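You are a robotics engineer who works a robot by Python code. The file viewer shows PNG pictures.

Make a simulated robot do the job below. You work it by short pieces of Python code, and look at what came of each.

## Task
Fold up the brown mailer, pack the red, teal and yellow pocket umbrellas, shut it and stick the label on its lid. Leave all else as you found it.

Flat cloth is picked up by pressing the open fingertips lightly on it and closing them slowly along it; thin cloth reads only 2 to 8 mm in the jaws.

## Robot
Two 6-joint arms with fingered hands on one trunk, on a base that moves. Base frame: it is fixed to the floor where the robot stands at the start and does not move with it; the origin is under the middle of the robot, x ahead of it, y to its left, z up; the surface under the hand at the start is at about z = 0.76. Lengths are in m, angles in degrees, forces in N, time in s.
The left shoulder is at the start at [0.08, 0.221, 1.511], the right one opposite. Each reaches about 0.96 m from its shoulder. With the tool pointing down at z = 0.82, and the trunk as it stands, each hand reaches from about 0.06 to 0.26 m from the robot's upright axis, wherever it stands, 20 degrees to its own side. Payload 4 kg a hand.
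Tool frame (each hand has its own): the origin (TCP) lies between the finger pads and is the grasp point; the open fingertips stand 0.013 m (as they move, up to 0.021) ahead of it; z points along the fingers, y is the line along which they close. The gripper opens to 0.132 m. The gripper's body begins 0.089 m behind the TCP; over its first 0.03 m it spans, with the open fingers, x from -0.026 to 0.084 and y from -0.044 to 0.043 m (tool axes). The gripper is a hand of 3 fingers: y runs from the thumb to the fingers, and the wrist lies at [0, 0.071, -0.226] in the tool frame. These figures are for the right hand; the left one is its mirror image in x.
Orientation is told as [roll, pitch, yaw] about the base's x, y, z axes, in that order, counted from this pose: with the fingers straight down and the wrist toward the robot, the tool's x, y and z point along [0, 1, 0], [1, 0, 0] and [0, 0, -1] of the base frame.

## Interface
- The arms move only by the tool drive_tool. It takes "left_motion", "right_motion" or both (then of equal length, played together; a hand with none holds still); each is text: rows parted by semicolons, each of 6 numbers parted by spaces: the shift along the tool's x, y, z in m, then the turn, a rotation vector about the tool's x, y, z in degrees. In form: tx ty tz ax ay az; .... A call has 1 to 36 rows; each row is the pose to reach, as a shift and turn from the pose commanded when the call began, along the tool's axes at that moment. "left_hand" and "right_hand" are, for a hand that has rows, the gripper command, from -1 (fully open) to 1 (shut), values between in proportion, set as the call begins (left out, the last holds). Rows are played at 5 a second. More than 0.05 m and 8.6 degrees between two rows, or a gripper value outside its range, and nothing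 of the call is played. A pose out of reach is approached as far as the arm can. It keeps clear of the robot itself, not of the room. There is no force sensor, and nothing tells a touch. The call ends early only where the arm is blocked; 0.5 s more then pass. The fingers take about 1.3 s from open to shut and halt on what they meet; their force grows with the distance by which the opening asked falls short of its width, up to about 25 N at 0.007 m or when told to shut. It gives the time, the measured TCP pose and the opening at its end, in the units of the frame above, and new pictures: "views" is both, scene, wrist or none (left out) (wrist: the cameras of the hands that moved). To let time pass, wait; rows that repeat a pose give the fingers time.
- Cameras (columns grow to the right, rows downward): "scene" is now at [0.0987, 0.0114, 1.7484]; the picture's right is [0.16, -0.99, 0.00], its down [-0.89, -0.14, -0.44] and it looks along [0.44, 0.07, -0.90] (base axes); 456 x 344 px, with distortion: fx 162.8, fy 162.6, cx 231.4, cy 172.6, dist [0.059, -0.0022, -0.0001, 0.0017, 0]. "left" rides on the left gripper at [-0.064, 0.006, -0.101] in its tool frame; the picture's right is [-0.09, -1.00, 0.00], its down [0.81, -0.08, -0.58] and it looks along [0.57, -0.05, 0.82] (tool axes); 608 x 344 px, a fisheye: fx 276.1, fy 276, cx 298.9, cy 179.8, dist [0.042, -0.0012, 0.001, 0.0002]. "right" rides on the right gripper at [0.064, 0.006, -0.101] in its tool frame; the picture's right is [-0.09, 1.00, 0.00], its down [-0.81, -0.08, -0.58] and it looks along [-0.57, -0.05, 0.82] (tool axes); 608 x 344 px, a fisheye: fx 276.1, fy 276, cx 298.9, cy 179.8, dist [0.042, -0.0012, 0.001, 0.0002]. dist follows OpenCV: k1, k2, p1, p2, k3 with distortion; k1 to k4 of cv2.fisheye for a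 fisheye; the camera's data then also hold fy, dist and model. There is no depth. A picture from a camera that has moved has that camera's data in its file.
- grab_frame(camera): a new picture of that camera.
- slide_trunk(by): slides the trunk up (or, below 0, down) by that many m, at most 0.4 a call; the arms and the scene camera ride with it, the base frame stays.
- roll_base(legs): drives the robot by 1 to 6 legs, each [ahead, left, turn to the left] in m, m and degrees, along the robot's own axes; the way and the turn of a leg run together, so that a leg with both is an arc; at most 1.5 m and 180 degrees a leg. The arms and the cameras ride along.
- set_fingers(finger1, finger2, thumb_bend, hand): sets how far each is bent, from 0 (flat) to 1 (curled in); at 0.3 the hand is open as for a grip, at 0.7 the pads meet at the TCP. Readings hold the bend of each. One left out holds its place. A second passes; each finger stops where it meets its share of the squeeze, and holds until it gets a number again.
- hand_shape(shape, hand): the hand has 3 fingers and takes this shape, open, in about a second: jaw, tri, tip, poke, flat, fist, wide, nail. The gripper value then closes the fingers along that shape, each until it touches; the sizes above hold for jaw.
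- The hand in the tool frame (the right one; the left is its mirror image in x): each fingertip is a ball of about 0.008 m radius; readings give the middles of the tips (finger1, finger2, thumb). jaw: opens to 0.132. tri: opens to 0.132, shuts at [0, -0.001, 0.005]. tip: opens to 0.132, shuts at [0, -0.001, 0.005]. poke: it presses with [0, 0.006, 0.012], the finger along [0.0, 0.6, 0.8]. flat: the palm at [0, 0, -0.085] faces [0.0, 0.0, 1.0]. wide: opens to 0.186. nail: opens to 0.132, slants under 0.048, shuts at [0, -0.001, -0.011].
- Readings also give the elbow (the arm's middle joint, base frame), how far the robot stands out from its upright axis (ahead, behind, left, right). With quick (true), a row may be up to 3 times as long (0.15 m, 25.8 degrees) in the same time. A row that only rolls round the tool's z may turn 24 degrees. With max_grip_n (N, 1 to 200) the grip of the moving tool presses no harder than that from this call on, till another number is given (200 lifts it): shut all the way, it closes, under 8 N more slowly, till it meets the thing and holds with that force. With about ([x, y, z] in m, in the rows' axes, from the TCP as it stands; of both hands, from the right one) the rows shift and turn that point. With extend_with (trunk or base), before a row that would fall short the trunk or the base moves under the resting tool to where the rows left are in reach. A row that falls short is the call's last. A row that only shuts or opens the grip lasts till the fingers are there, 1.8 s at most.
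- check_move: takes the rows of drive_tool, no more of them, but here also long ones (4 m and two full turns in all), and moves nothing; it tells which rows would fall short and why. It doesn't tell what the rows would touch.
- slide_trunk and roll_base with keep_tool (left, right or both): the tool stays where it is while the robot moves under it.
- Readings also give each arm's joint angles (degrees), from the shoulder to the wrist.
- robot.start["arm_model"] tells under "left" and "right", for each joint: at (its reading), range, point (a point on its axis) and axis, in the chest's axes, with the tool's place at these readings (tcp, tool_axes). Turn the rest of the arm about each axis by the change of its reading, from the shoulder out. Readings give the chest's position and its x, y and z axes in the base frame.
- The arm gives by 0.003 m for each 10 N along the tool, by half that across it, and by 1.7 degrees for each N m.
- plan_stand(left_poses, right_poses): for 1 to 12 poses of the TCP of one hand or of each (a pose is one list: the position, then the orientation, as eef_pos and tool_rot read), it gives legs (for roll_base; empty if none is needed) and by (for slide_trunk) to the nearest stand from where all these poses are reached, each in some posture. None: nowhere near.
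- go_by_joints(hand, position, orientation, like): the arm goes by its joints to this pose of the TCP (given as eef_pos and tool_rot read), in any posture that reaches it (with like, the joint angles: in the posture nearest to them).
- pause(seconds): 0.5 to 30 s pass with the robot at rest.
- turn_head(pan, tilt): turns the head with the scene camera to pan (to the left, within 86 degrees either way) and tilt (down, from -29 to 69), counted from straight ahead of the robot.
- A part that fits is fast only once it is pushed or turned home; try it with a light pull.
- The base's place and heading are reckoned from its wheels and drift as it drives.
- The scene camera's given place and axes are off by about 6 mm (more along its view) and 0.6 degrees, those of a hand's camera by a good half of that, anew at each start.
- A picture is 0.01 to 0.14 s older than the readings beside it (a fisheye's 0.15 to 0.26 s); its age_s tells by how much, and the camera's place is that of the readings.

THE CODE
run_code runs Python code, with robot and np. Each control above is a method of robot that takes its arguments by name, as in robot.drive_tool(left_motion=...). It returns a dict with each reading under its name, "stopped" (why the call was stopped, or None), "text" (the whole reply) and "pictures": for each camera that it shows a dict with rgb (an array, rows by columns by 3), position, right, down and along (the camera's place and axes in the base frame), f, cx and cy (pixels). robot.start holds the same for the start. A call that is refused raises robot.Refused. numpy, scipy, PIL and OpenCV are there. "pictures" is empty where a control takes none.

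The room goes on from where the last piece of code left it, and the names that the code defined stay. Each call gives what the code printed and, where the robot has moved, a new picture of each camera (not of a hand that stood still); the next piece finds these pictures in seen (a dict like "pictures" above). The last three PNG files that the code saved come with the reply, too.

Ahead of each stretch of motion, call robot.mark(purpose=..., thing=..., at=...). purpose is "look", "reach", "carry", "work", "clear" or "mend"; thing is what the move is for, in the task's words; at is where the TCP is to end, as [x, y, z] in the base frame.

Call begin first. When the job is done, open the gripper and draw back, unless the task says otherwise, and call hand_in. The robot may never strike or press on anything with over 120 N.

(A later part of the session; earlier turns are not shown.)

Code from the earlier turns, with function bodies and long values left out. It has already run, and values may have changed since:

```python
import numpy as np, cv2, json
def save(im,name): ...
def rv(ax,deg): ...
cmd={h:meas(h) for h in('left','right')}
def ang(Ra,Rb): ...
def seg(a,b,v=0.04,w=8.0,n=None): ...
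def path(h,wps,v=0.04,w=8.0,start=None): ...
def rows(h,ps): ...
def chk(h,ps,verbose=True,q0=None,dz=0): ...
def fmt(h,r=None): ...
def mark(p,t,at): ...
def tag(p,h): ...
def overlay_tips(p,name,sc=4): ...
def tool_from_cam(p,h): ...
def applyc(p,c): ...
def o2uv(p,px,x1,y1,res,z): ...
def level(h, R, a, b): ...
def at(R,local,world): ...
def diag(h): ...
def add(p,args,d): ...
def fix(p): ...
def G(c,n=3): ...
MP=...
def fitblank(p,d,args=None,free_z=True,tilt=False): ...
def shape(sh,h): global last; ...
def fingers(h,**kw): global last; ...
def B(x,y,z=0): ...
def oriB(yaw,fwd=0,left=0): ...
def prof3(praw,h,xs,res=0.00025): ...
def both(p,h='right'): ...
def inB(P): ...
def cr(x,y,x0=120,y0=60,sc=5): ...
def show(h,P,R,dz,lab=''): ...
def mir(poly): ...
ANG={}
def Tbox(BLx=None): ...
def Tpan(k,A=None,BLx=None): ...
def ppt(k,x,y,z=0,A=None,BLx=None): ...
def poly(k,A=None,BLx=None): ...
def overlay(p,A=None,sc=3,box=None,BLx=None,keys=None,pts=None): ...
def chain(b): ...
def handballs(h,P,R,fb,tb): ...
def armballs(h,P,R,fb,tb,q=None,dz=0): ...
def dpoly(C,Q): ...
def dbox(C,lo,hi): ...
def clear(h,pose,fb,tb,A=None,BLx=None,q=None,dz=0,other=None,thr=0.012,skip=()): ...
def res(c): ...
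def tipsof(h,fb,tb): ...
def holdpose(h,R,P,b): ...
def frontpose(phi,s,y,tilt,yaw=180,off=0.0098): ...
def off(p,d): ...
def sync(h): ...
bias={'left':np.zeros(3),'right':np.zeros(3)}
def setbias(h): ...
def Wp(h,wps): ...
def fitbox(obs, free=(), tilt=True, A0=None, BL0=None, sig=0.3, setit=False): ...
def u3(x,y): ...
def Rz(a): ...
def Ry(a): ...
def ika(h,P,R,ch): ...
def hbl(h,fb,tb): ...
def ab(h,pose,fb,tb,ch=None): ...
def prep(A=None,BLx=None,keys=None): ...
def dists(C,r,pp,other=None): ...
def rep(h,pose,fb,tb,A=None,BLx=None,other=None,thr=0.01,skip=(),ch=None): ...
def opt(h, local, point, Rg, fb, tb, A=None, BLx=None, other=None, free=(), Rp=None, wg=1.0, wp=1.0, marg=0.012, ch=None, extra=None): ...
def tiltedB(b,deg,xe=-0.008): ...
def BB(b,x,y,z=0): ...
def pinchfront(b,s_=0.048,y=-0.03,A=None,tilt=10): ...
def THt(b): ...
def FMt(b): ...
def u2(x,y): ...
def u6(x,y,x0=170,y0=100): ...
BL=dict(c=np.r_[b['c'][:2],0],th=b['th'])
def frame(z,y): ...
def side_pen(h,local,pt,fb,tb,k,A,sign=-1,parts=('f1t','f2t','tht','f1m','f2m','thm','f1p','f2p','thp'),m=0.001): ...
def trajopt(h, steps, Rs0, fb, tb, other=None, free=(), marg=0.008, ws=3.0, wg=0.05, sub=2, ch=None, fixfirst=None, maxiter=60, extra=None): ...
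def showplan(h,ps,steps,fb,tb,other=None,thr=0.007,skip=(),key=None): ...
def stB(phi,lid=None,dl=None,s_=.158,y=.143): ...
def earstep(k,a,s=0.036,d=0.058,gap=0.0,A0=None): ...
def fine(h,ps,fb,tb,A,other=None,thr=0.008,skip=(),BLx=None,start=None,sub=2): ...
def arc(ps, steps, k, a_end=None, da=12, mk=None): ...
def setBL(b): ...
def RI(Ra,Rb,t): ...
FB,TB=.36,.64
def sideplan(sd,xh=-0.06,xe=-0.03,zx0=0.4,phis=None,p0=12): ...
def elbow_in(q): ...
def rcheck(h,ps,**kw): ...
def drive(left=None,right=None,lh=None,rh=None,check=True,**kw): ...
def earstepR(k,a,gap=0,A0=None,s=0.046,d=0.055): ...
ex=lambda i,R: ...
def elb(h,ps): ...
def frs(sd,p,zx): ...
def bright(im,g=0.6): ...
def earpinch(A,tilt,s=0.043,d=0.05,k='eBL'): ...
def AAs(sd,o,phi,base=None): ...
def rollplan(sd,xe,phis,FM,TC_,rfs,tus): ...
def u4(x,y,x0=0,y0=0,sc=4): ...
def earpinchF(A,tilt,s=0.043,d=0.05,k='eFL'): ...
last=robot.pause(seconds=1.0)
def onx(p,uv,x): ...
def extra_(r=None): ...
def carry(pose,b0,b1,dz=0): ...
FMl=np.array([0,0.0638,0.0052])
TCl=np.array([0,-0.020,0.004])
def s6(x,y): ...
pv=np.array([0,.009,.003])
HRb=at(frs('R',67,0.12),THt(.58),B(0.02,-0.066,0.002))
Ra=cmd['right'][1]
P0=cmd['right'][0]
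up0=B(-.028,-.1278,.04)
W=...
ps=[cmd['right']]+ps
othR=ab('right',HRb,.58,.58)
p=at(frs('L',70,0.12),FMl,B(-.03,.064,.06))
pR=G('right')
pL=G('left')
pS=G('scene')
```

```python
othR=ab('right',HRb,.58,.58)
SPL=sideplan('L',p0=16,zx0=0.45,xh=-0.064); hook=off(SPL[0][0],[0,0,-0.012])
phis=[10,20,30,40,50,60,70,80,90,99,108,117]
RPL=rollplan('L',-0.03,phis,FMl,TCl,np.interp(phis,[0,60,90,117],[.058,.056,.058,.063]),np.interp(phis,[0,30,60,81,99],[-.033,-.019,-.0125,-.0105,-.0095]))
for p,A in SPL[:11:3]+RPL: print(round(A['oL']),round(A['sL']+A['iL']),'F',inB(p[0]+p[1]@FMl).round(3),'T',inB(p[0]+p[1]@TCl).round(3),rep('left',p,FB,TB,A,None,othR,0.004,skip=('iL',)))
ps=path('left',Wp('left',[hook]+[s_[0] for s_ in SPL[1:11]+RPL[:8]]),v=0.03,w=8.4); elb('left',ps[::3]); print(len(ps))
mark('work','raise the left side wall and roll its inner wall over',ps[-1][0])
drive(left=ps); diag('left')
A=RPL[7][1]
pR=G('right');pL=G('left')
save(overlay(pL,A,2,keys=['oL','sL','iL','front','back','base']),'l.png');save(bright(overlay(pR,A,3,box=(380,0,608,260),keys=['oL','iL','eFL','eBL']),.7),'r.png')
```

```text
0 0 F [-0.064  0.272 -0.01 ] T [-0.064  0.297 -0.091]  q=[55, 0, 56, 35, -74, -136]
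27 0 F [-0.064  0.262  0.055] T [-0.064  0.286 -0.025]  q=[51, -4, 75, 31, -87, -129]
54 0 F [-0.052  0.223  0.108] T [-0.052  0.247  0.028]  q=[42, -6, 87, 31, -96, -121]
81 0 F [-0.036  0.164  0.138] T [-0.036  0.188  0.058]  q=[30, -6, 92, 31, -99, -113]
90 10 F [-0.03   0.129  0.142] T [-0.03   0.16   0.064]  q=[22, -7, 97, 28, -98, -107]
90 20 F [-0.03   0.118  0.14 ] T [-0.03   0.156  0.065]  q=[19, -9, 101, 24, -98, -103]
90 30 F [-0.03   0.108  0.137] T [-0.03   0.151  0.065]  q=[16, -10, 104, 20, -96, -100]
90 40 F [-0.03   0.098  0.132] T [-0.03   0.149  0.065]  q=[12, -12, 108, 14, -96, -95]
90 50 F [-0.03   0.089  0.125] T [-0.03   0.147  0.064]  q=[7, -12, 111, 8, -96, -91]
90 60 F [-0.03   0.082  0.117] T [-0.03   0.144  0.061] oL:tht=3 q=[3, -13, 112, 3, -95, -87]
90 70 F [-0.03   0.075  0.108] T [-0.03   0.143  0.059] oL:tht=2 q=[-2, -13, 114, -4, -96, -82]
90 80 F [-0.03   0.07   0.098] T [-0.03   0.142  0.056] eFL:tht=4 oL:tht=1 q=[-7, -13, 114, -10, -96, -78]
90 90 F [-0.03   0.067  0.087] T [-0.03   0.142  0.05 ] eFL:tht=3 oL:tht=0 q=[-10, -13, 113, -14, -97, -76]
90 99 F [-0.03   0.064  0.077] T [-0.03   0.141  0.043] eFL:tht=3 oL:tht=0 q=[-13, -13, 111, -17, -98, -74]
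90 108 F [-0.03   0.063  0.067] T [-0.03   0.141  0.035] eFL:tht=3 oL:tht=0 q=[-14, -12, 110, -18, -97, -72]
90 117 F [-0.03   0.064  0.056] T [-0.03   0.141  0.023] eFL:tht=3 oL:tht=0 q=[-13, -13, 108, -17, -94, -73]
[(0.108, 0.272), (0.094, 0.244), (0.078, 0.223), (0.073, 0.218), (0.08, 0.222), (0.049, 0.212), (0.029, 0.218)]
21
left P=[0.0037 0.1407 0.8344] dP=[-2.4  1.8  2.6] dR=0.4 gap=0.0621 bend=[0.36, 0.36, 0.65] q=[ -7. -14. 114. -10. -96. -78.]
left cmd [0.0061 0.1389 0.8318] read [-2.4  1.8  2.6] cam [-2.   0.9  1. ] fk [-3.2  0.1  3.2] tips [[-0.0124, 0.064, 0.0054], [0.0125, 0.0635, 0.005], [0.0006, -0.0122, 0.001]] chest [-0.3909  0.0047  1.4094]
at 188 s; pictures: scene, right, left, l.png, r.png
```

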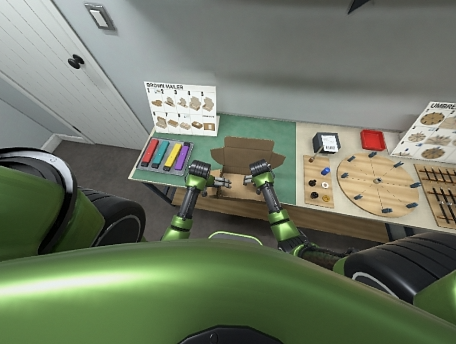

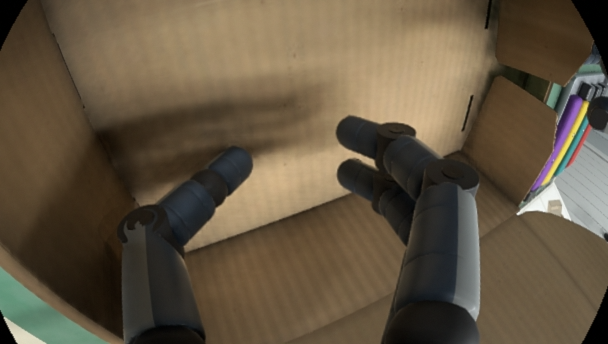

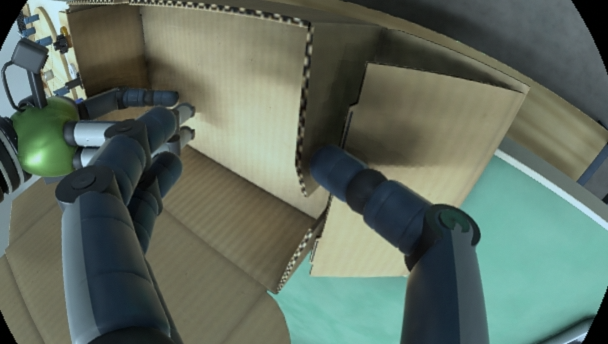

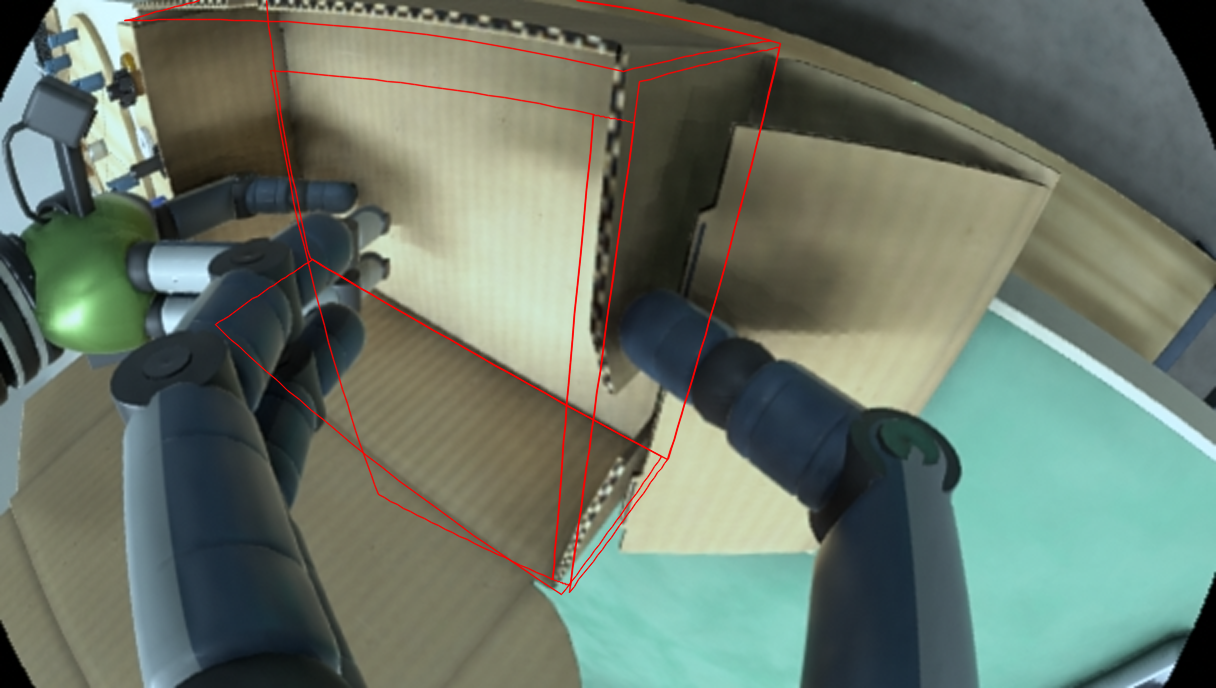

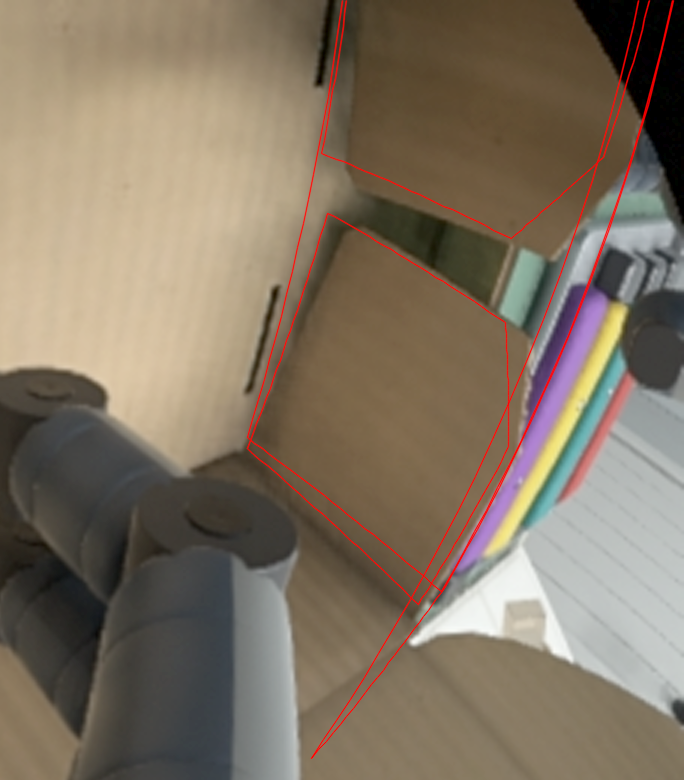

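```python
pS=G('scene')
ob=[(pL,'oL',(-.085,.208),u2(1059,177)),(pL,'iL',(-.082,.291),u2(735,125)),(pL,'iL',(.082,.291),u2(622,550)),(pL,'base',(-.085,.131),u2(779,54)),(pL,'front',(-.163,.128),u2(625,47)),(pL,'eFL',MP['eFLc'],u2(610,390)),(pL,'back',(.163,.128),u2(553,590)),(pL,'base',MP['slitBR'],u2(311,260)),
(pR,'base',MP['sBLr'],u4(248,393,380,0,3)),(pR,'base',MP['sFLr'],u4(319,86,380,0,3)),(pR,'eBL',MP['eBLo'],u4(350,226,380,0,3)),(pR,'eFL',(-.089,.207),u4(347,184,380,0,3)),(pR,'eFL',MP['eFLc'],u4(553,258,380,0,3))]
b,A2=fitbox(ob,('oL','sL','iL','front','back','eFL','eBL'),tilt=False,A0=dict(ANG,oL=8,sL=85,iL=70,eFL=82,eBL=80))
save(bright(overlay(pL,A2,2,BLx=b,keys=['oL','sL','iL','front','eFL','eBL']),.8),'l.png');save(overlay(pS,A2,6,BLx=b,box=(180,100,320,220)),'s.png')
for nm,k,xy in[('edge','iL',(0,.291)),('cr2','iL',(0,.2145)),('cr1','oL',(0,.208)),('eF','eFL',(-.089,.207)),('eB','eBL',(.089,.207))]: print(nm,inB(ppt(k,*xy,0,A2,b)).round(4))
print('thumb',inB(cmd['left'][0]+cmd['left'][1]@TCl))
```

```text
c [0.046  0.0137 0.0006] th 2.6 tilt [-0.   0.5] {'oL': 3.4, 'sL': 131.9, 'iL': 10.8, 'front': 83.7, 'back': 90.3, 'eFL': 89.0, 'eBL': 71.5} res [2.1 3.9 2.1 4.  0.6 2.1 1.9 0.4 1.  0.8 0.5 2.1 3.7]
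edge [0.0047 0.1388 0.0524]
cr2 [0.0052 0.2023 0.0097]
cr1 [0.0052 0.2069 0.0052]
eF [-0.0036  0.1285  0.0124]
eB [0.0155 0.152  0.0031]
thumb [-0.02968985  0.14137751  0.05558931]
at 188 s; pictures: l.png, s.png
```

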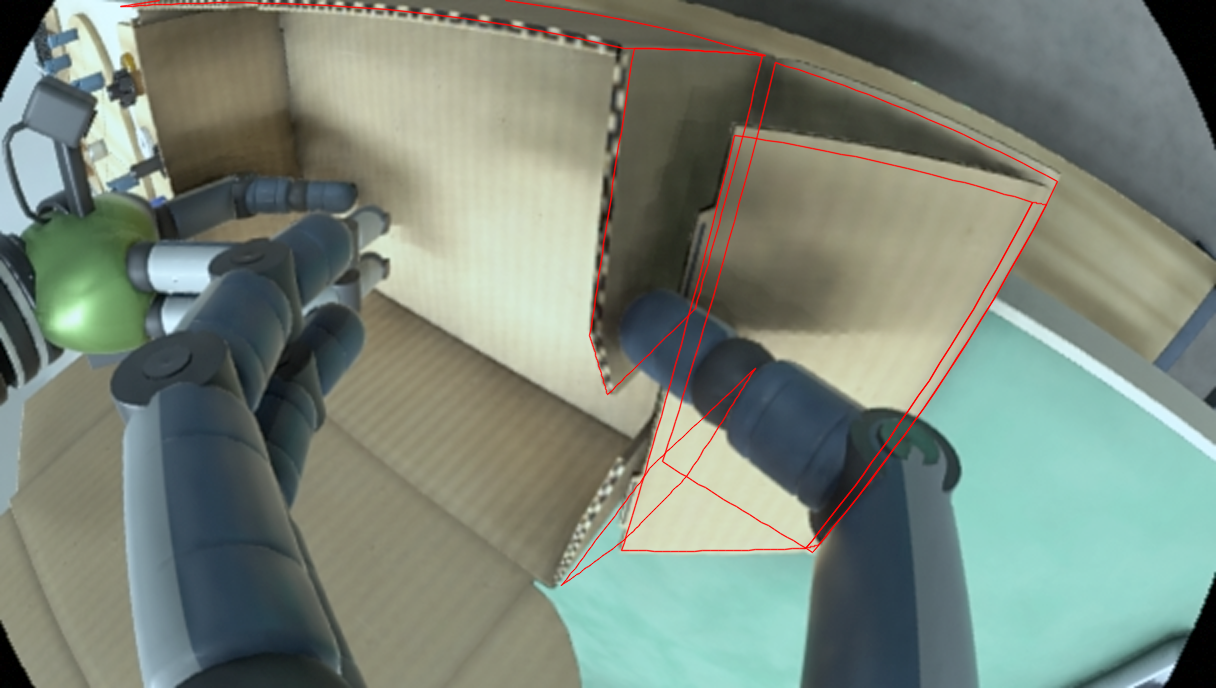

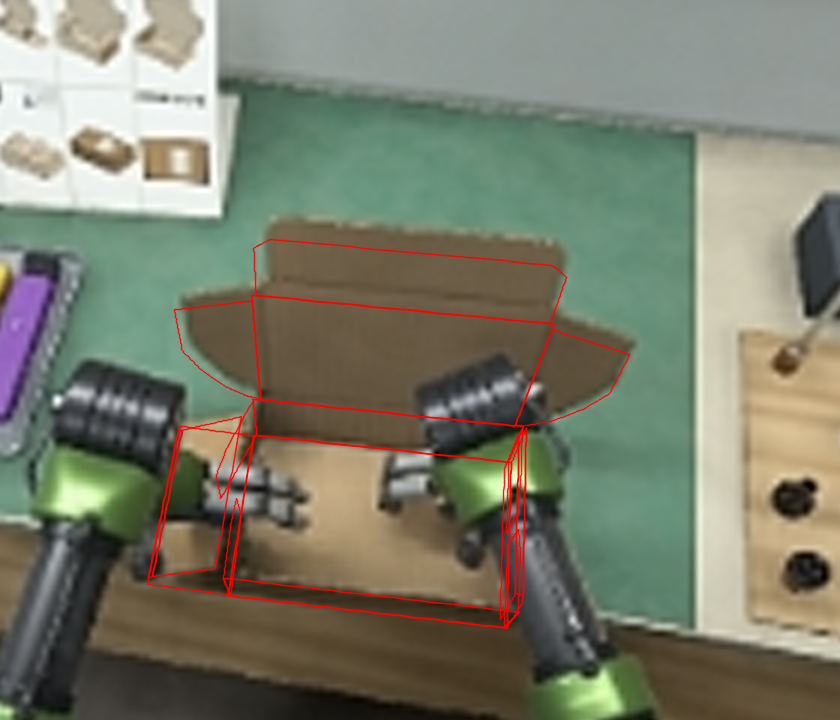

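```python
BL['c']=np.array([0.045,0.0142,0]); BL['th']=3.0
ANG.update(oL=0,sL=75,iL=8,front=86,back=86,eFL=73,eBL=70)
mid=(TCl+FMl)/2
def bothpose(y,yaw,tilt,z=0.043,x=0.0,fwd=0):
    R=oriB(yaw,fwd,-tilt); return at(R,mid,B(x,y,z))
def gaps(p,A):
    n,C,r,q,over=ab('left',p,FB,TB); out=[]
    for k in('eFL','eBL'):
        T=Tpan(k,A); L=(C-T[:3,3])@T[:3,:3]; sx=1 if k=='eBL' else -1
        s=sx*L[:,0]-0.086; d=L[:,1]-0.128; ok=(s>0)&(s<0.077)&(d>0.005)&(d<0.081)&np.isin(n,['tht','thm','f1t','f2t','f1m','f2m'])
        g=-L[:,2]-r-0.0012; g[~ok]=9; i=g.argmin(); out.append((round(g[i]*1e3,1),str(n[i]),round(d[i],3),round(s[i],3)))
    return out
for tilt in(15,25):
    A=dict(ANG,eFL=147,eBL=147)
    def res(x): g=gaps(bothpose(x[0],x[1],tilt,x=0.0),A); return [g[0][0],g[1][0]]
    best=min([(max(abs(v) for v in res([y,yw])),y,yw) for y in np.arange(.075,.11,.001) for yw in range(-195,-150,2)])
    p=bothpose(best[1],best[2],tilt); print(tilt,best,gaps(p,A),rep('left',p,FB,TB,A,None,othR,0.012,skip=('eFL','eBL')))
    for y in(.165,.172):
        p=bothpose(y,best[2],tilt); print('  start',y,gaps(p,ANG),rep('left',p,FB,TB,ANG,None,othR,0.012,skip=('eFL','eBL')))
```

```text
15 (np.float64(0.2), np.float64(0.077), -163) [(np.float64(0.2), 'f1t', np.float64(0.068), np.float64(0.04)), (np.float64(-0.2), 'thm', np.float64(0.033), np.float64(0.074))]  q=[-17, -9, 105, -13, -60, -136]
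  start 0.165 [(np.float64(-11.2), 'f2t', np.float64(0.054), np.float64(0.045)), (np.float64(18.8), 'tht', np.float64(0.064), np.float64(0.036))] iL:thp=11 q=[-1, -12, 108, -2, -58, -154]
  start 0.172 [(np.float64(-4.5), 'f2t', np.float64(0.056), np.float64(0.045)), (np.float64(25.4), 'tht', np.float64(0.066), np.float64(0.036))] iL:thm=7 iL:thp=4 q=[0, -12, 108, -1, -58, -155]
25 (np.float64(0.3), np.float64(0.075), -165) [(np.float64(-0.1), 'f1t', np.float64(0.069), np.float64(0.039)), (np.float64(-0.3), 'thm', np.float64(0.032), np.float64(0.069))]  q=[-11, -11, 105, 2, -54, -144]
  start 0.165 [(np.float64(-8.7), 'f2t', np.float64(0.054), np.float64(0.049)), (np.float64(17.1), 'tht', np.float64(0.063), np.float64(0.035))] iL:thm=11 iL:thp=5 q=[6, -12, 106, 15, -56, -164]
  start 0.172 [(np.float64(-2.0), 'f2t', np.float64(0.056), np.float64(0.049)), (np.float64(23.7), 'tht', np.float64(0.065), np.float64(0.035))] iL:thm=4 iL:thp=-1 q=[8, -12, 106, 16, -57, -166]
at 188 s; pictures: none, as the robot has not moved
```

```python
def bothpose(y,yaw,tilt,z=0.048,x=0.0,fwd=0):
    R=oriB(yaw,fwd,-tilt); return at(R,[0,0,.005],B(x,y,z))
def gaps(p,A,bb):
    n,C,r,q,over=ab('left',p,bb,bb); out=[]
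    for k in('eFL','eBL'):
        T=Tpan(k,A); L=(C-T[:3,3])@T[:3,:3]; sx=1 if k=='eBL' else -1
        s=sx*L[:,0]-0.086; d=L[:,1]-0.128; ok=(s>0)&(s<0.077)&(d>0.005)&(d<0.081)&np.isin(n,['tht','thm','f1t','f2t','f1m','f2m'])
        g=-L[:,2]-r-0.0012; g[~ok]=9; i=g.argmin(); out.append((round(float(g[i])*1e3,1),str(n[i]),round(float(d[i]),3),round(float(s[i]),3)))
    return out
for bb in(.5,.47):
  for tilt in(15,22):
    A=dict(ANG,eFL=147,eBL=147)
    def res(x): g=gaps(bothpose(x[0],x[1],tilt),A,bb); return [g[0][0],g[1][0]]
    best=min([(max(abs(v) for v in res([y,yw])),round(float(y),3),yw) for y in np.arange(.075,.11,.001) for yw in range(-186,-160,1)])
    p=bothpose(best[1],best[2],tilt); print(bb,tilt,best,gaps(p,A,bb),rep('left',p,bb,bb,A,None,othR,0.012,skip=('eFL','eBL')))
    p=bothpose(.168,best[2],tilt); print('  start',gaps(p,ANG,bb),rep('left',p,bb,bb,ANG,None,othR,0.012,skip=('eFL','eBL')))
```

```text
0.5 15 (1.0, 0.087, -186) [(-1.0, 'f2m', 0.057, 0.065), (0.8, 'thm', 0.057, 0.064)]  q=[-13, -14, 109, 6, -52, -167]
  start [(8.2, 'f2t', 0.055, 0.047), (7.9, 'tht', 0.058, 0.046)]  q=[3, -16, 111, 19, -55, 173]
0.5 22 (0.9, 0.085, -186) [(-0.8, 'f2m', 0.057, 0.065), (0.9, 'thm', 0.056, 0.064)]  q=[-8, -15, 109, 17, -50, -173]
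  start [(8.5, 'f2t', 0.055, 0.048), (8.1, 'tht', 0.058, 0.046)] iL:f1m=9 iL:f1p=6 q=[9, -15, 109, 30, -56, 167]
0.47 15 (1.0, 0.091, -186) [(-1.0, 'f2m', 0.052, 0.066), (0.5, 'thm', 0.052, 0.065)]  q=[-12, -14, 110, 7, -52, -168]
  start [(10.1, 'f2t', 0.05, 0.047), (9.1, 'tht', 0.053, 0.046)]  q=[3, -16, 111, 19, -55, 173]
0.47 22 (0.7, 0.089, -186) [(-0.7, 'f2m', 0.051, 0.066), (0.7, 'thm', 0.052, 0.065)]  q=[-7, -15, 109, 18, -50, -174]
  start [(10.4, 'f2t', 0.05, 0.048), (9.3, 'tht', 0.053, 0.047)] iL:f1m=9 iL:f1p=6 q=[9, -15, 109, 30, -56, 167]
at 188 s; pictures: none, as the robot has not moved
```

```python
bb=.5
for tilt in(0,6):
    A=dict(ANG,eFL=147,eBL=147)
    def res(x): g=gaps(bothpose(x[0],x[1],tilt),A,bb); return [g[0][0],g[1][0]]
    best=min([(max(abs(v) for v in res([y,yw])),round(float(y),3),yw) for y in np.arange(.08,.11,.001) for yw in range(-194,-176,1)])
    p=bothpose(best[1],best[2],tilt); print(bb,tilt,best,gaps(p,A,bb),rep('left',p,bb,bb,A,None,othR,0.012,skip=('eFL','eBL')))
    for yw in(-170,-176):
        p=bothpose(.174,yw,tilt); print('  start',yw,gaps(p,ANG,bb),rep('left',p,bb,bb,ANG,None,othR,0.012,skip=('eFL','eBL')))
```

```text
0.5 0 (0.2, 0.093, -188) [(0.1, 'f2m', 0.054, 0.072), (0.2, 'thm', 0.057, 0.072)]  q=[-22, -11, 109, -12, -59, -161]
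  start -170 [(1.0, 'f2m', 0.048, 0.071), (24.1, 'tht', 0.064, 0.045)]  q=[-11, -14, 111, -17, -61, -153]
  start -176 [(6.3, 'f2t', 0.056, 0.045), (20.2, 'tht', 0.062, 0.045)]  q=[-10, -15, 112, -12, -59, -161]
0.5 6 (0.3, 0.09, -188) [(-0.3, 'f2m', 0.056, 0.064), (0.0, 'thm', 0.058, 0.064)]  q=[-18, -13, 109, -5, -56, -164]
  start -170 [(1.9, 'f2t', 0.057, 0.047), (24.1, 'tht', 0.064, 0.044)]  q=[-7, -15, 112, -9, -58, -157]
  start -176 [(6.3, 'f2t', 0.056, 0.046), (20.2, 'tht', 0.062, 0.044)]  q=[-5, -15, 112, -3, -57, -166]
at 188 s; pictures: none, as the robot has not moved
```

```python
S0=bothpose(.174,-176,3); S1=bothpose(.090,-188,3); Ra=cmd['left'][1]; print(ang(Ra,S0[1]))
W=[at(RI(Ra,S0[1],.05),TCl,B(-.03,.15,.075)),at(RI(Ra,S0[1],.2),TCl,B(-.02,.172,.103)),at(RI(Ra,S0[1],.6),TCl,B(.005,.19,.108)),off(S0,[0,0,.055])]
ps=path('left',W,v=0.03,w=8.4)
A=dict(ANG,sL=80,iL=10)
fine('left',ps[3:],.5,.5,A,othR,thr=0.01,start=ps[2]); chk('left',ps); elb('left',ps[::2])
mark('mend','left ears of the mailer',S0[0])
drive(left=ps[:3]); drive(left=ps[3:],lh=0.0); diag('left')
pR=G('right');pL=G('left');pS=G('scene')
save(overlay(pL,A,2,keys=['oL','sL','iL','front','back','base','eFL','eBL']),'l.png');save(overlay(pS,A,6,box=(180,100,320,220)),'s.png')
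```

```text
91.72003170890598
9 1.0  q=[-8, -14, 120, -7, -67, -165]
left 13 rows; ik err 0.0000 min [  -8.  -14.  117.  -15.  -98. -165.] max [ -4. -11. 120.  -7. -67. -84.] end [  -8.  -14.  120.   -7.  -67. -165.] maxstep 8.0
[(0.03, 0.225), (0.038, 0.223), (0.04, 0.223), (0.039, 0.223), (0.035, 0.224), (0.029, 0.225), (0.022, 0.227)]
left P=[0.0088 0.1688 0.8791] dP=[-2.1 -0.5  1.6] dR=0.3 gap=0.0623 bend=[0.36, 0.36, 0.65] q=[ -4. -13. 121. -13. -97. -99.]
left P=[0.0341 0.1894 0.8702] dP=[-1.8  1.2 -0.3] dR=0.5 gap=0.0661 bend=[0.5, 0.5, 0.5] q=[  -8.  -15.  121.   -7.  -67. -164.]
left cmd [0.0359 0.1882 0.8705] read [-1.8  1.2 -0.3] cam [-1.7  0.  -0.3] fk [-3.7 -0.9  1.1] tips [[-0.0124, 0.0415, 0.0054], [0.0125, 0.041, 0.0039], [0.0, -0.0418, 0.0043]] chest [-0.3906  0.0047  1.4094]
at 192 s; pictures: scene, left, l.png, s.png
```

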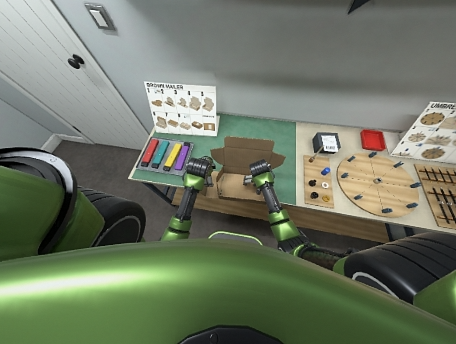

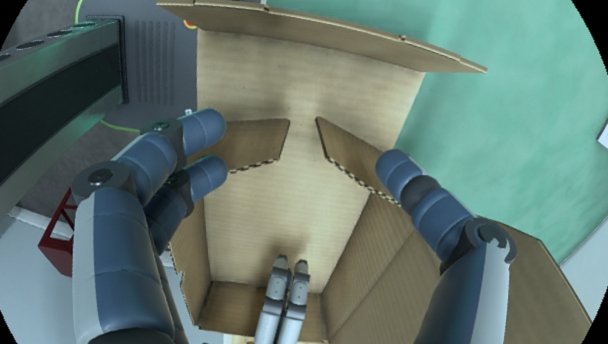

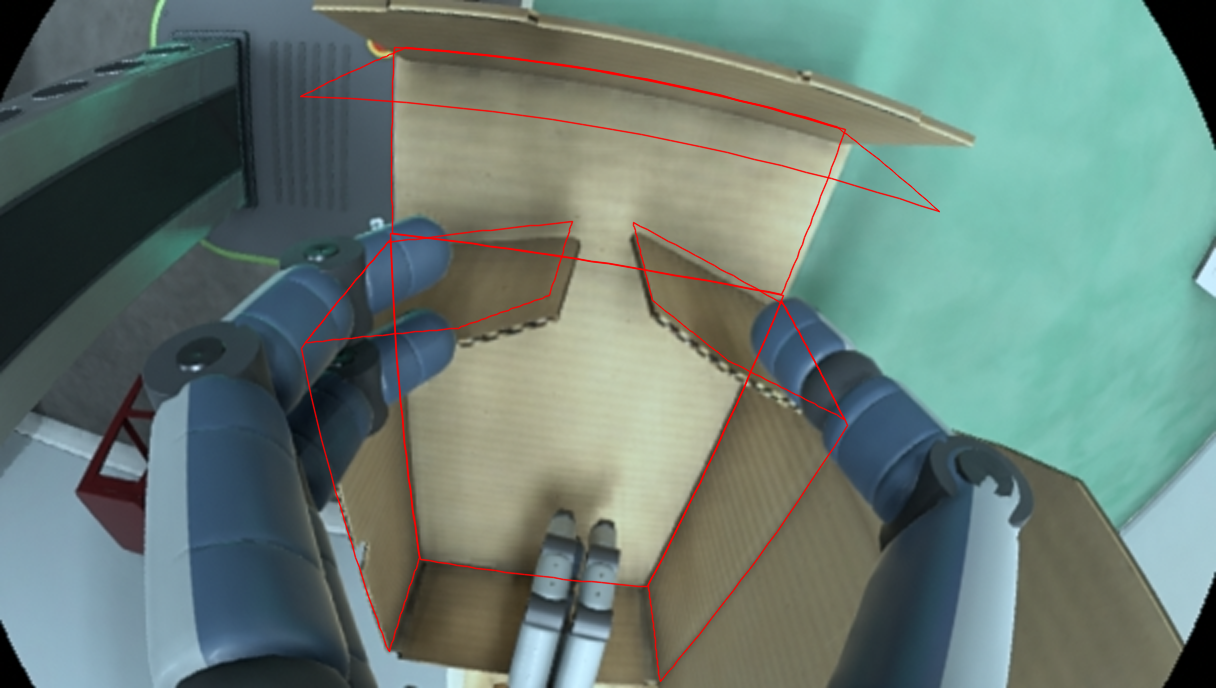

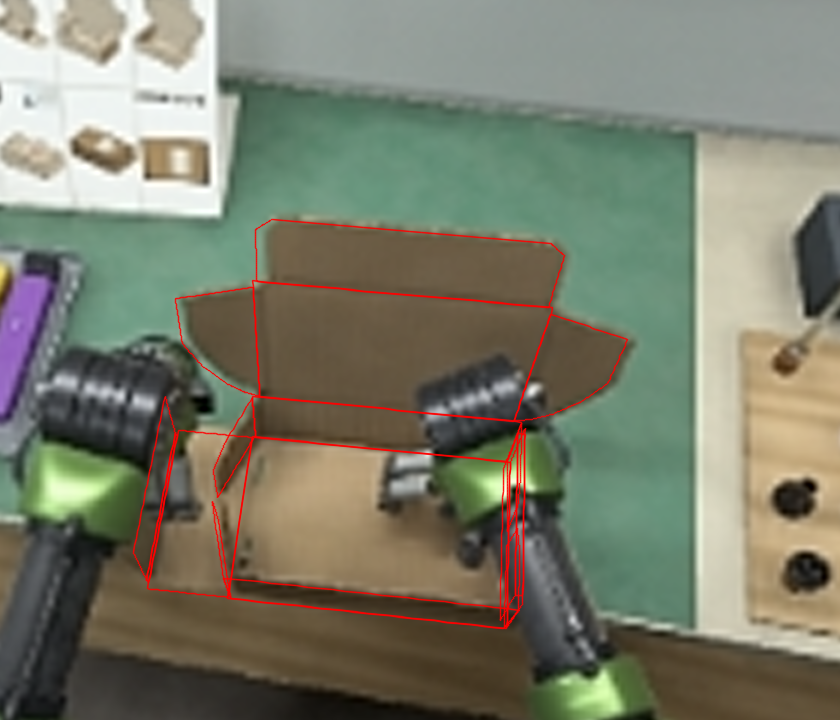

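```python
ob=[(pL,'oL',(-.085,.208),u2(395,54)),(pL,'oL',(.085,.208),u2(851,144)),(pL,'iL',(-.082,.291),u2(313,7)),(pL,'iL',(.082,.291),u2(973,141)),(pL,'eFL',(-.089,.207),u2(581,236)),(pL,'eFL',MP['eFLc'],u2(558,317)),(pL,'eBL',MP['eBLo'],u2(630,233)),(pL,'eBL',MP['eBLc'],u2(654,316)),(pL,'base',(-.085,-.122),u2(419,561)),(pL,'base',(.085,-.122),u2(647,587))]
b,A2=fitbox(ob,('sL','eFL','eBL'),tilt=False,A0=dict(ANG,sL=66,iL=8))
setBL(b); ANG.update({k:A2[k] for k in('sL','eFL','eBL','iL')})
bias['left']=np.array([-.0017,0,0])
S0=bothpose(.172,-177,3); S1=bothpose(.090,-188,3); print(gaps(S0,ANG,.5))
mark('mend','crease both left ears further in',S1[0])
ps=path('left',Wp('left',[S0,(bothpose(.135,-186,3)+(0.02,)),S1+(0.012,)]),v=0.03); chk('left',ps)
drive(left=ps); diag('left')
A=dict(ANG,eFL=146,eBL=146)
pL=G('left'); save(overlay(pL,A,2,keys=['oL','front','back','base','eFL','eBL']),'l.png')
```

```text
c [0.0465 0.01   0.0001] th 2.6 tilt [-0.5  0.2] {'sL': 65.3, 'eFL': 75.6, 'eBL': 71.6} res [3.4 2.9 2.2 1.9 1.8 1.2 1.8 0.7 2.1 1.2]
[(7.6, 'f2t', 0.055, 0.045), (19.4, 'tht', 0.06, 0.045)]
left 8 rows; ik err 0.0000 min [ -21.  -14.  108.   -9.  -62. -169.] max [  -8.  -11.  116.   -4.  -57. -162.] end [ -21.  -11.  108.   -9.  -58. -162.] maxstep 5.0
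left P=[0.0432 0.0995 0.8168] dP=[-1.  -0.6  1.3] dR=0.3 gap=0.0662 bend=[0.5, 0.5, 0.51] q=[ -22.  -12.  109.   -9.  -58. -161.]
left cmd [0.0442 0.1002 0.8155] read [-1.  -0.6  1.3] cam [-2.8 -1.  -1.7] fk [-3.1 -1.9  1.1] tips [[-0.0124, 0.0415, 0.0054], [0.0125, 0.041, 0.0039], [0.001, -0.042, 0.005]] chest [-0.3905  0.0047  1.4094]
at 194 s; pictures: scene, left, l.png
```

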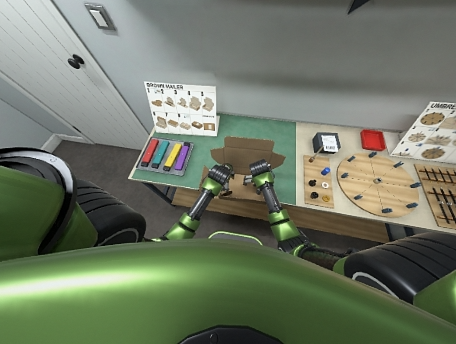

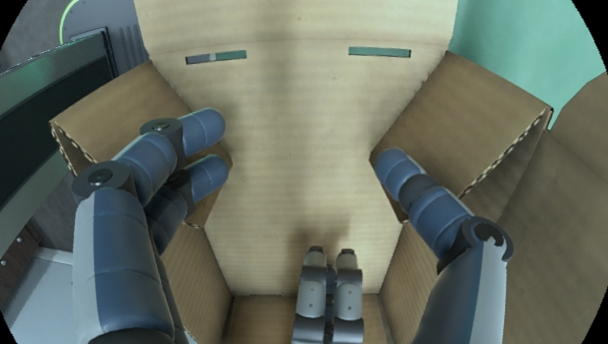

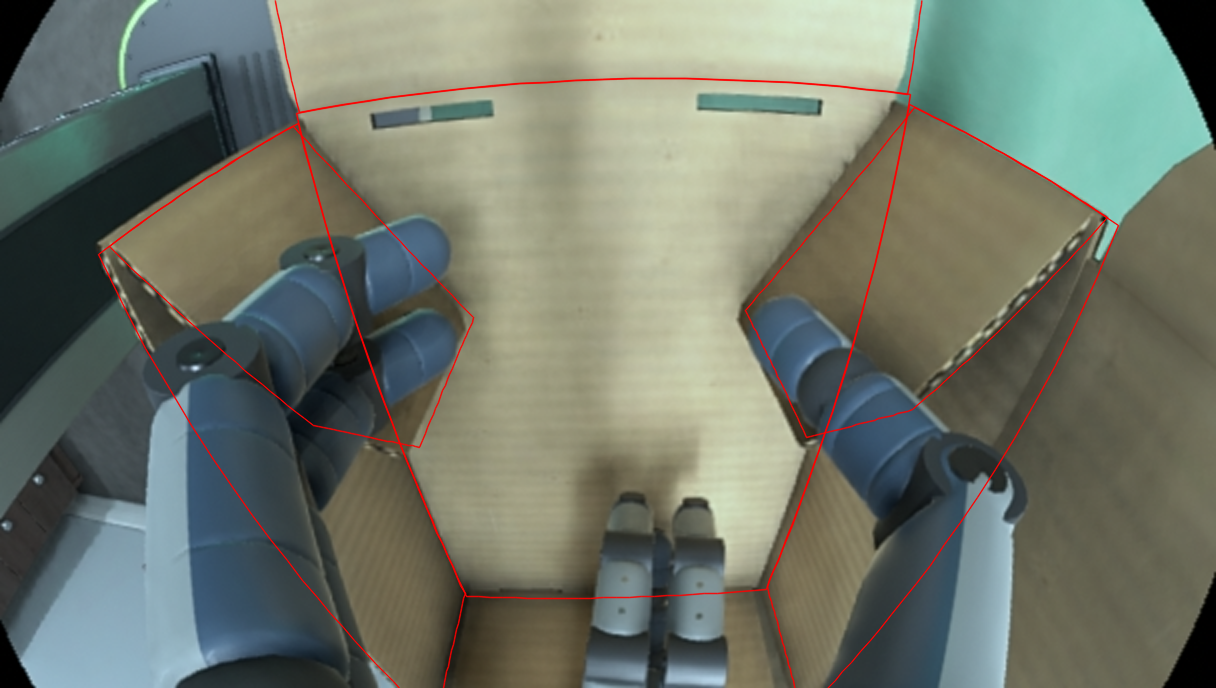

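```python
S2=bothpose(.085,-188,3,x=.0015)
drive(left=path('left',Wp('left',[S2]),v=0.003)); diag('left'); print(fmt('right'))
A=dict(ANG,eFL=152,eBL=152)
pL=G('left'); save(overlay(pL,A,2,keys=['oL','front','back','base','eFL','eBL']),'l0.png')
ps=path('left',Wp('left',[bothpose(.135,-186,3)+(0.015,),bothpose(.165,-181,3)+(0.008,)]),v=0.03); chk('left',ps)
drive(left=ps)
pL=G('left'); save(overlay(pL,dict(ANG,eFL=82,eBL=82),2,keys=['oL','front','back','base','eFL','eBL']),'l.png')
```

```text
left P=[0.044  0.0944 0.8165] dP=[-1.9 -0.8  1. ] dR=0.5 gap=0.0662 bend=[0.5, 0.5, 0.5] q=[ -22.  -11.  108.  -10.  -58. -160.]
left cmd [0.0459 0.0952 0.8155] read [-1.9 -0.8  1. ] cam [-1.1 -0.7 -0.3] fk [-3.1 -1.7  1.5] tips [[-0.0124, 0.0415, 0.0054], [0.0125, 0.041, 0.0039], [-0.0006, -0.0415, 0.0033]] chest [-0.3905  0.0046  1.4095]
right P=[ 0.0672 -0.0273  0.7891] dP=[ 2.8 -1.2 11. ] dR=1.0 gap=0.0408 bend=[0.58, 0.58, 0.58] q=[-25.   1.  93. -19. -96. -65.]
left 8 rows; ik err 0.0001 min [ -20.  -14.  109.   -8.  -58. -169.] max [  -9.  -11.  111.   -4.  -57. -163.] end [  -9.  -14.  111.   -5.  -57. -168.] maxstep 3.0
left P=[0.0408 0.1745 0.8159] dP=[-0.  -0.6  0.4] dR=0.5 gap=0.0656 bend=[0.5, 0.5, 0.5] q=[  -9.  -15.  112.   -5.  -57. -168.]
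at 197 s; pictures: scene, left, l0.png, l.png
```

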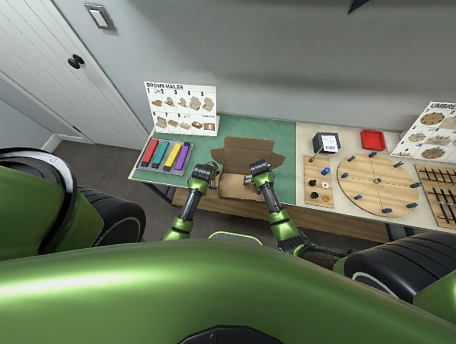

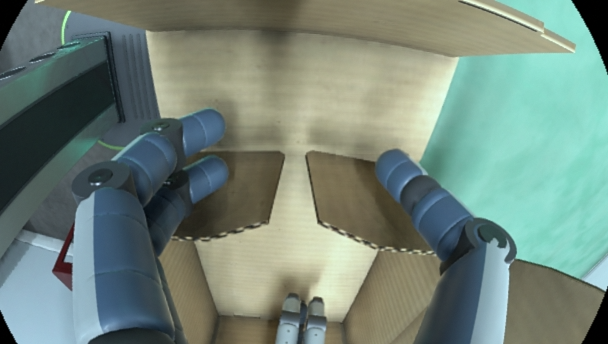

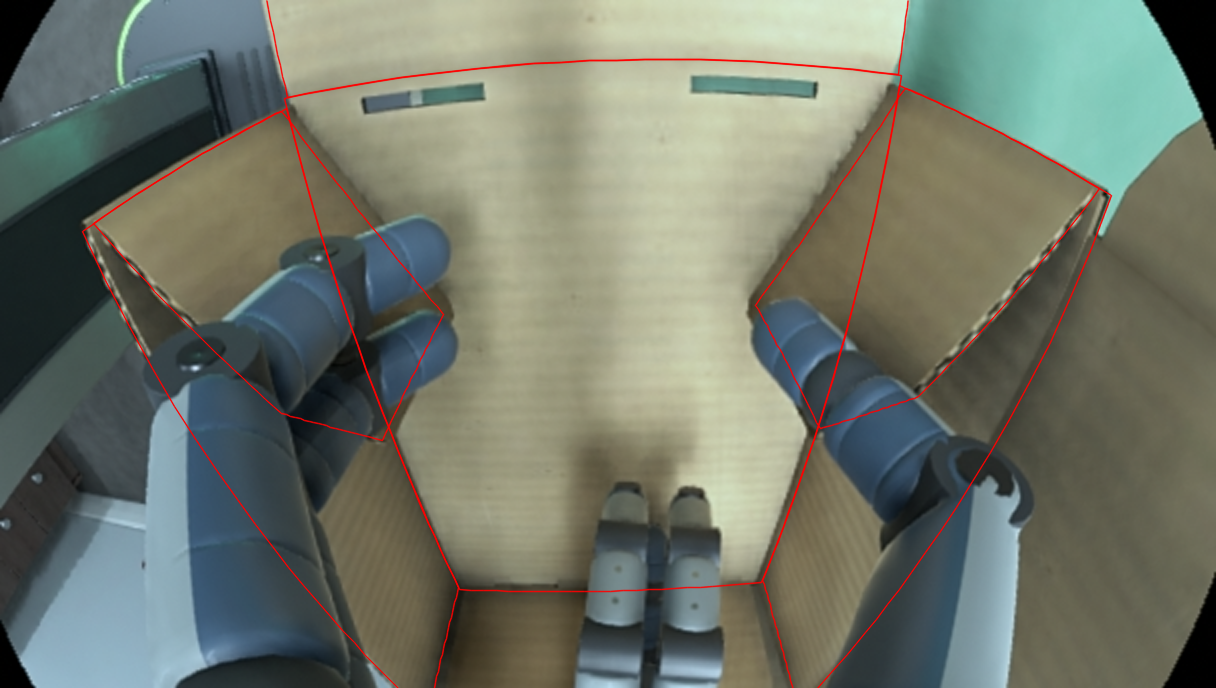

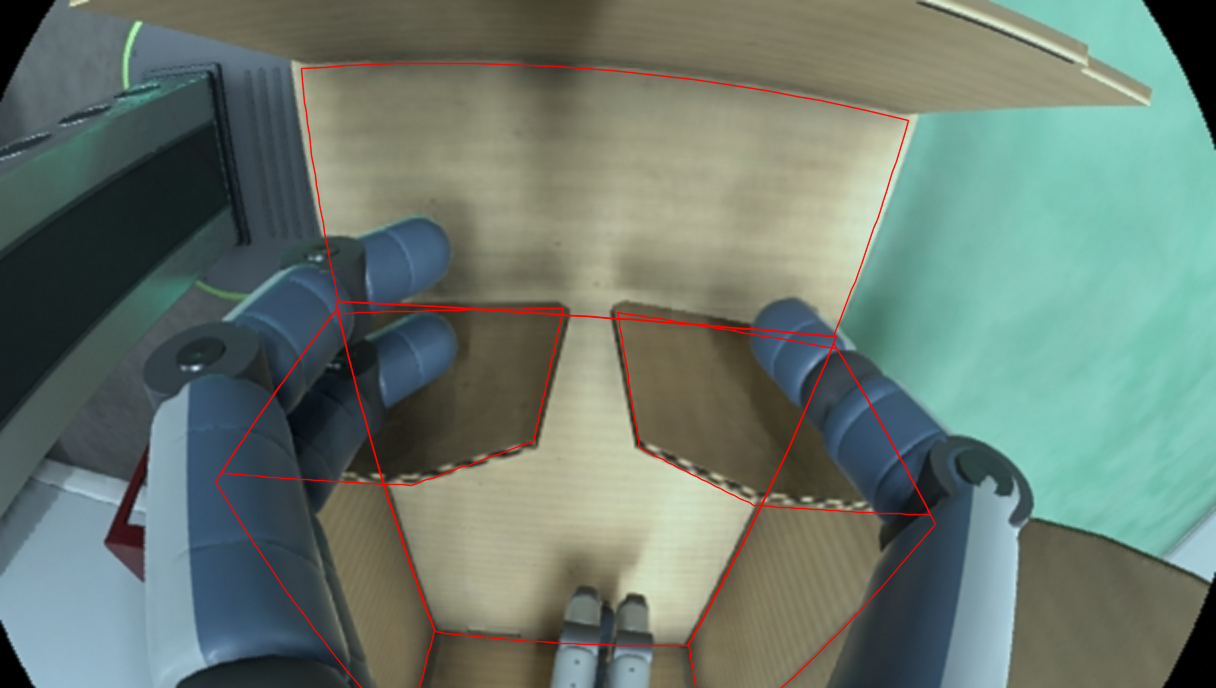

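```python
ANG.update(eFL=83,eBL=82,sL=66,iL=7); BL['c'][:2]=[0.0455,0.0115]
def liftplan(ths,x0=-0.064,xe=-0.03):
    out=[]
    for th in ths:
        t=th/90; pitch=np.interp(th,[0,30,60,90],[-6,6,28,58]); rt=0.064-0.008*t; xx=x0+(xe-x0)*np.clip((th-25)/65,0,1)
        A=dict(ANG,oL=th); T=ppt('oL',xx,0.131+rt,-0.0100,A); p=at(frs('L',pitch,0.45*(1-t)+0.12*t),TCl,T)
        F=p[0]+p[1]@FMl; best=min((abs((np.linalg.inv(Tpan('iL',dict(A,sL=f-8,iL=8)))@np.r_[F,1])[2]+0.0095),f) for f in range(60,140))
        A.update(sL=best[1]-8,iL=8); tt=np.clip((th-40)/50,0,1); A['eFL']=A['eBL']=83+7*tt; out.append((p,A))
    return out
LP=liftplan(np.linspace(0,90,10))
for p,A in LP: print(round(A['oL']),'phi',A['sL']+8,'T',inB(p[0]+p[1]@TCl).round(3),'F',inB(p[0]+p[1]@FMl).round(3),'edge',inB(ppt('iL',0,.294,0,A)).round(3)[1:],rep('left',p,FB,TB,A,None,othR,0.012,skip=('iL',)))
Rh=LP[0][0][1]; hook=off(LP[0][0],[0,0,-.006]); pre=at(Rh,TCl,B(-.078,.248,-.016)); Ra=cmd['left'][1]; Rm=frs('L',45,0.3); Rm=rv([0,0,1],-15)@Rm
print(ang(Ra,Rm),ang(Rm,Rh))
W=[(B(0,.175,.095),RI(Ra,Rm,.05)),(B(-.005,.21,.125),RI(Ra,Rm,.35)),(B(-.015,.275,.1),RI(Ra,Rm,.75)),(B(-.03,.3,.06),Rm),at(RI(Rm,Rh,.6),TCl,B(-.065,.285,.01)),pre]
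ps=path('left',Wp('left',W),v=0.045,w=8.4)
fine('left',ps,.5,.5,ANG,othR,thr=0.012); elb('left',ps[::2]); chk('left',ps)
```

```text
0 phi 102 T [-0.064  0.195 -0.01 ] F [-0.064  0.203  0.073] edge [0.191 0.084] oL:tht=0 sL:tht=8 table:tht=11 q=[45, -7, 65, 50, -87, -124]
10 phi 96 T [-0.064  0.195  0.001] F [-0.064  0.197  0.085] edge [0.184 0.096] oL:tht=0 sL:tht=8 table:tht=12 q=[44, -9, 72, 48, -88, -122]
20 phi 90 T [-0.064  0.193  0.012] F [-0.064  0.189  0.096] edge [0.175 0.107] oL:tht=0 sL:tht=9 q=[42, -11, 79, 45, -89, -119]
30 phi 84 T [-0.061  0.189  0.022] F [-0.061  0.179  0.105] edge [0.164 0.117] oL:tht=0 sL:tht=10 q=[39, -12, 85, 42, -89, -117]
40 phi 82 T [-0.056  0.184  0.031] F [-0.056  0.163  0.112] edge [0.145 0.123] oL:tht=0 sL:tht=10 q=[34, -14, 93, 37, -88, -112]
50 phi 79 T [-0.051  0.177  0.039] F [-0.051  0.146  0.117] edge [0.127 0.126] oL:tht=0 sL:tht=11 q=[29, -16, 100, 30, -87, -107]
60 phi 77 T [-0.046  0.169  0.046] F [-0.045  0.129  0.119] edge [0.107 0.126] oL:tht=0 sL:tht=12 q=[22, -16, 105, 23, -87, -101]
70 phi 78 T [-0.04   0.16   0.051] F [-0.04   0.108  0.116] edge [0.085 0.119] oL:tht=0 q=[13, -17, 110, 13, -88, -93]
80 phi 78 T [-0.035  0.151  0.054] F [-0.035  0.088  0.109] edge [0.065 0.109] eFL:tht=11 oL:tht=0 q=[3, -15, 113, 2, -91, -85]
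90 phi 79 T [-0.03   0.141  0.056] F [-0.03   0.069  0.099] edge [0.047 0.094] eFL:tht=3 oL:tht=0 q=[-7, -13, 113, -9, -96, -79]
92.00422153012252 55.5325635690614
13 1.0 table:tht=11 q=[39, -6, 97, 18, -90, -126]
14 0.5 table:thm=6 table:tht=6 q=[41, -6, 95, 21, -91, -127]
14 1.0 table:thm=2 table:tht=1 q=[43, -6, 92, 23, -91, -127]
15 0.5 table:thm=2 table:tht=0 q=[45, -5, 89, 26, -92, -127]
15 1.0 table:thm=7 table:tht=4 q=[46, -5, 87, 29, -92, -128]
16 0.5 table:tht=9 q=[48, -5, 83, 31, -93, -128]
19 1.0  q=[54, -1, 58, 46, -92, -131]
[(0.027, 0.225), (0.038, 0.22), (0.051, 0.217), (0.059, 0.216), (0.069, 0.217), (0.074, 0.219), (0.075, 0.219), (0.078, 0.221), (0.083, 0.228), (0.089, 0.238)]
left 20 rows; ik err 0.0000 min [  -6.  -13.   57.   -3.  -93. -167.] max [  54.   -1.  120.   45.  -66. -126.] end [  54.   -1.   57.   45.  -92. -131.] maxstep 9.0
at 197 s; pictures: none, as the robot has not moved
```

```python
W=[(B(0,.175,.095),RI(Ra,Rm,.05)),(B(-.005,.21,.125),RI(Ra,Rm,.35)),(B(-.025,.27,.105),RI(Ra,Rm,.75)),(B(-.052,.295,.07),Rm),at(RI(Rm,Rh,.6),TCl,B(-.075,.285,.012)),pre]
ps=path('left',Wp('left',W),v=0.045,w=8.4)
fine('left',ps,.5,.5,ANG,othR,thr=0.012)
mark('reach','left outer side wall of the mailer',hook[0])
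drive(left=ps)
fingers('left',finger1=FB,finger2=FB,thumb_bend=TB); diag('left')
pL=G('left'); save(bright(overlay(pL,ANG,2,keys=['oL','iL','front','eFL'],pts=[np.array([-.008,y,.761]) for y in np.arange(0,.5,.03)]),.8),'l.png')
```

```text
19 1.0  q=[54, -1, 58, 46, -92, -131]
left P=[-0.0437  0.262   0.7666] dP=[0.2 0.7 0.6] dR=0.3 gap=0.0661 bend=[0.5, 0.5, 0.5] q=[  55.   -1.   58.   46.  -92. -131.]
left P=[-0.0437  0.2616  0.7664] dP=[0.2 0.2 0.4] dR=0.3 gap=0.0690 bend=[0.36, 0.36, 0.64] q=[  55.   -2.   58.   46.  -92. -131.] [[-0.0125, 0.0644, 0.0051], [0.0118, 0.0628, 0.0054], [-0.0002, -0.0184, 0.0039]] None
left cmd [-0.0438  0.2614  0.766 ] read [0.2 0.2 0.4] cam [-1.2 -0.9 -0.3] fk [-2.  -1.2  0.9] tips [[-0.0125, 0.0644, 0.0051], [0.0118, 0.0628, 0.0054], [-0.0002, -0.0184, 0.0039]] chest [-0.3906  0.0051  1.4095]
at 203 s; pictures: scene, left, l.png
```

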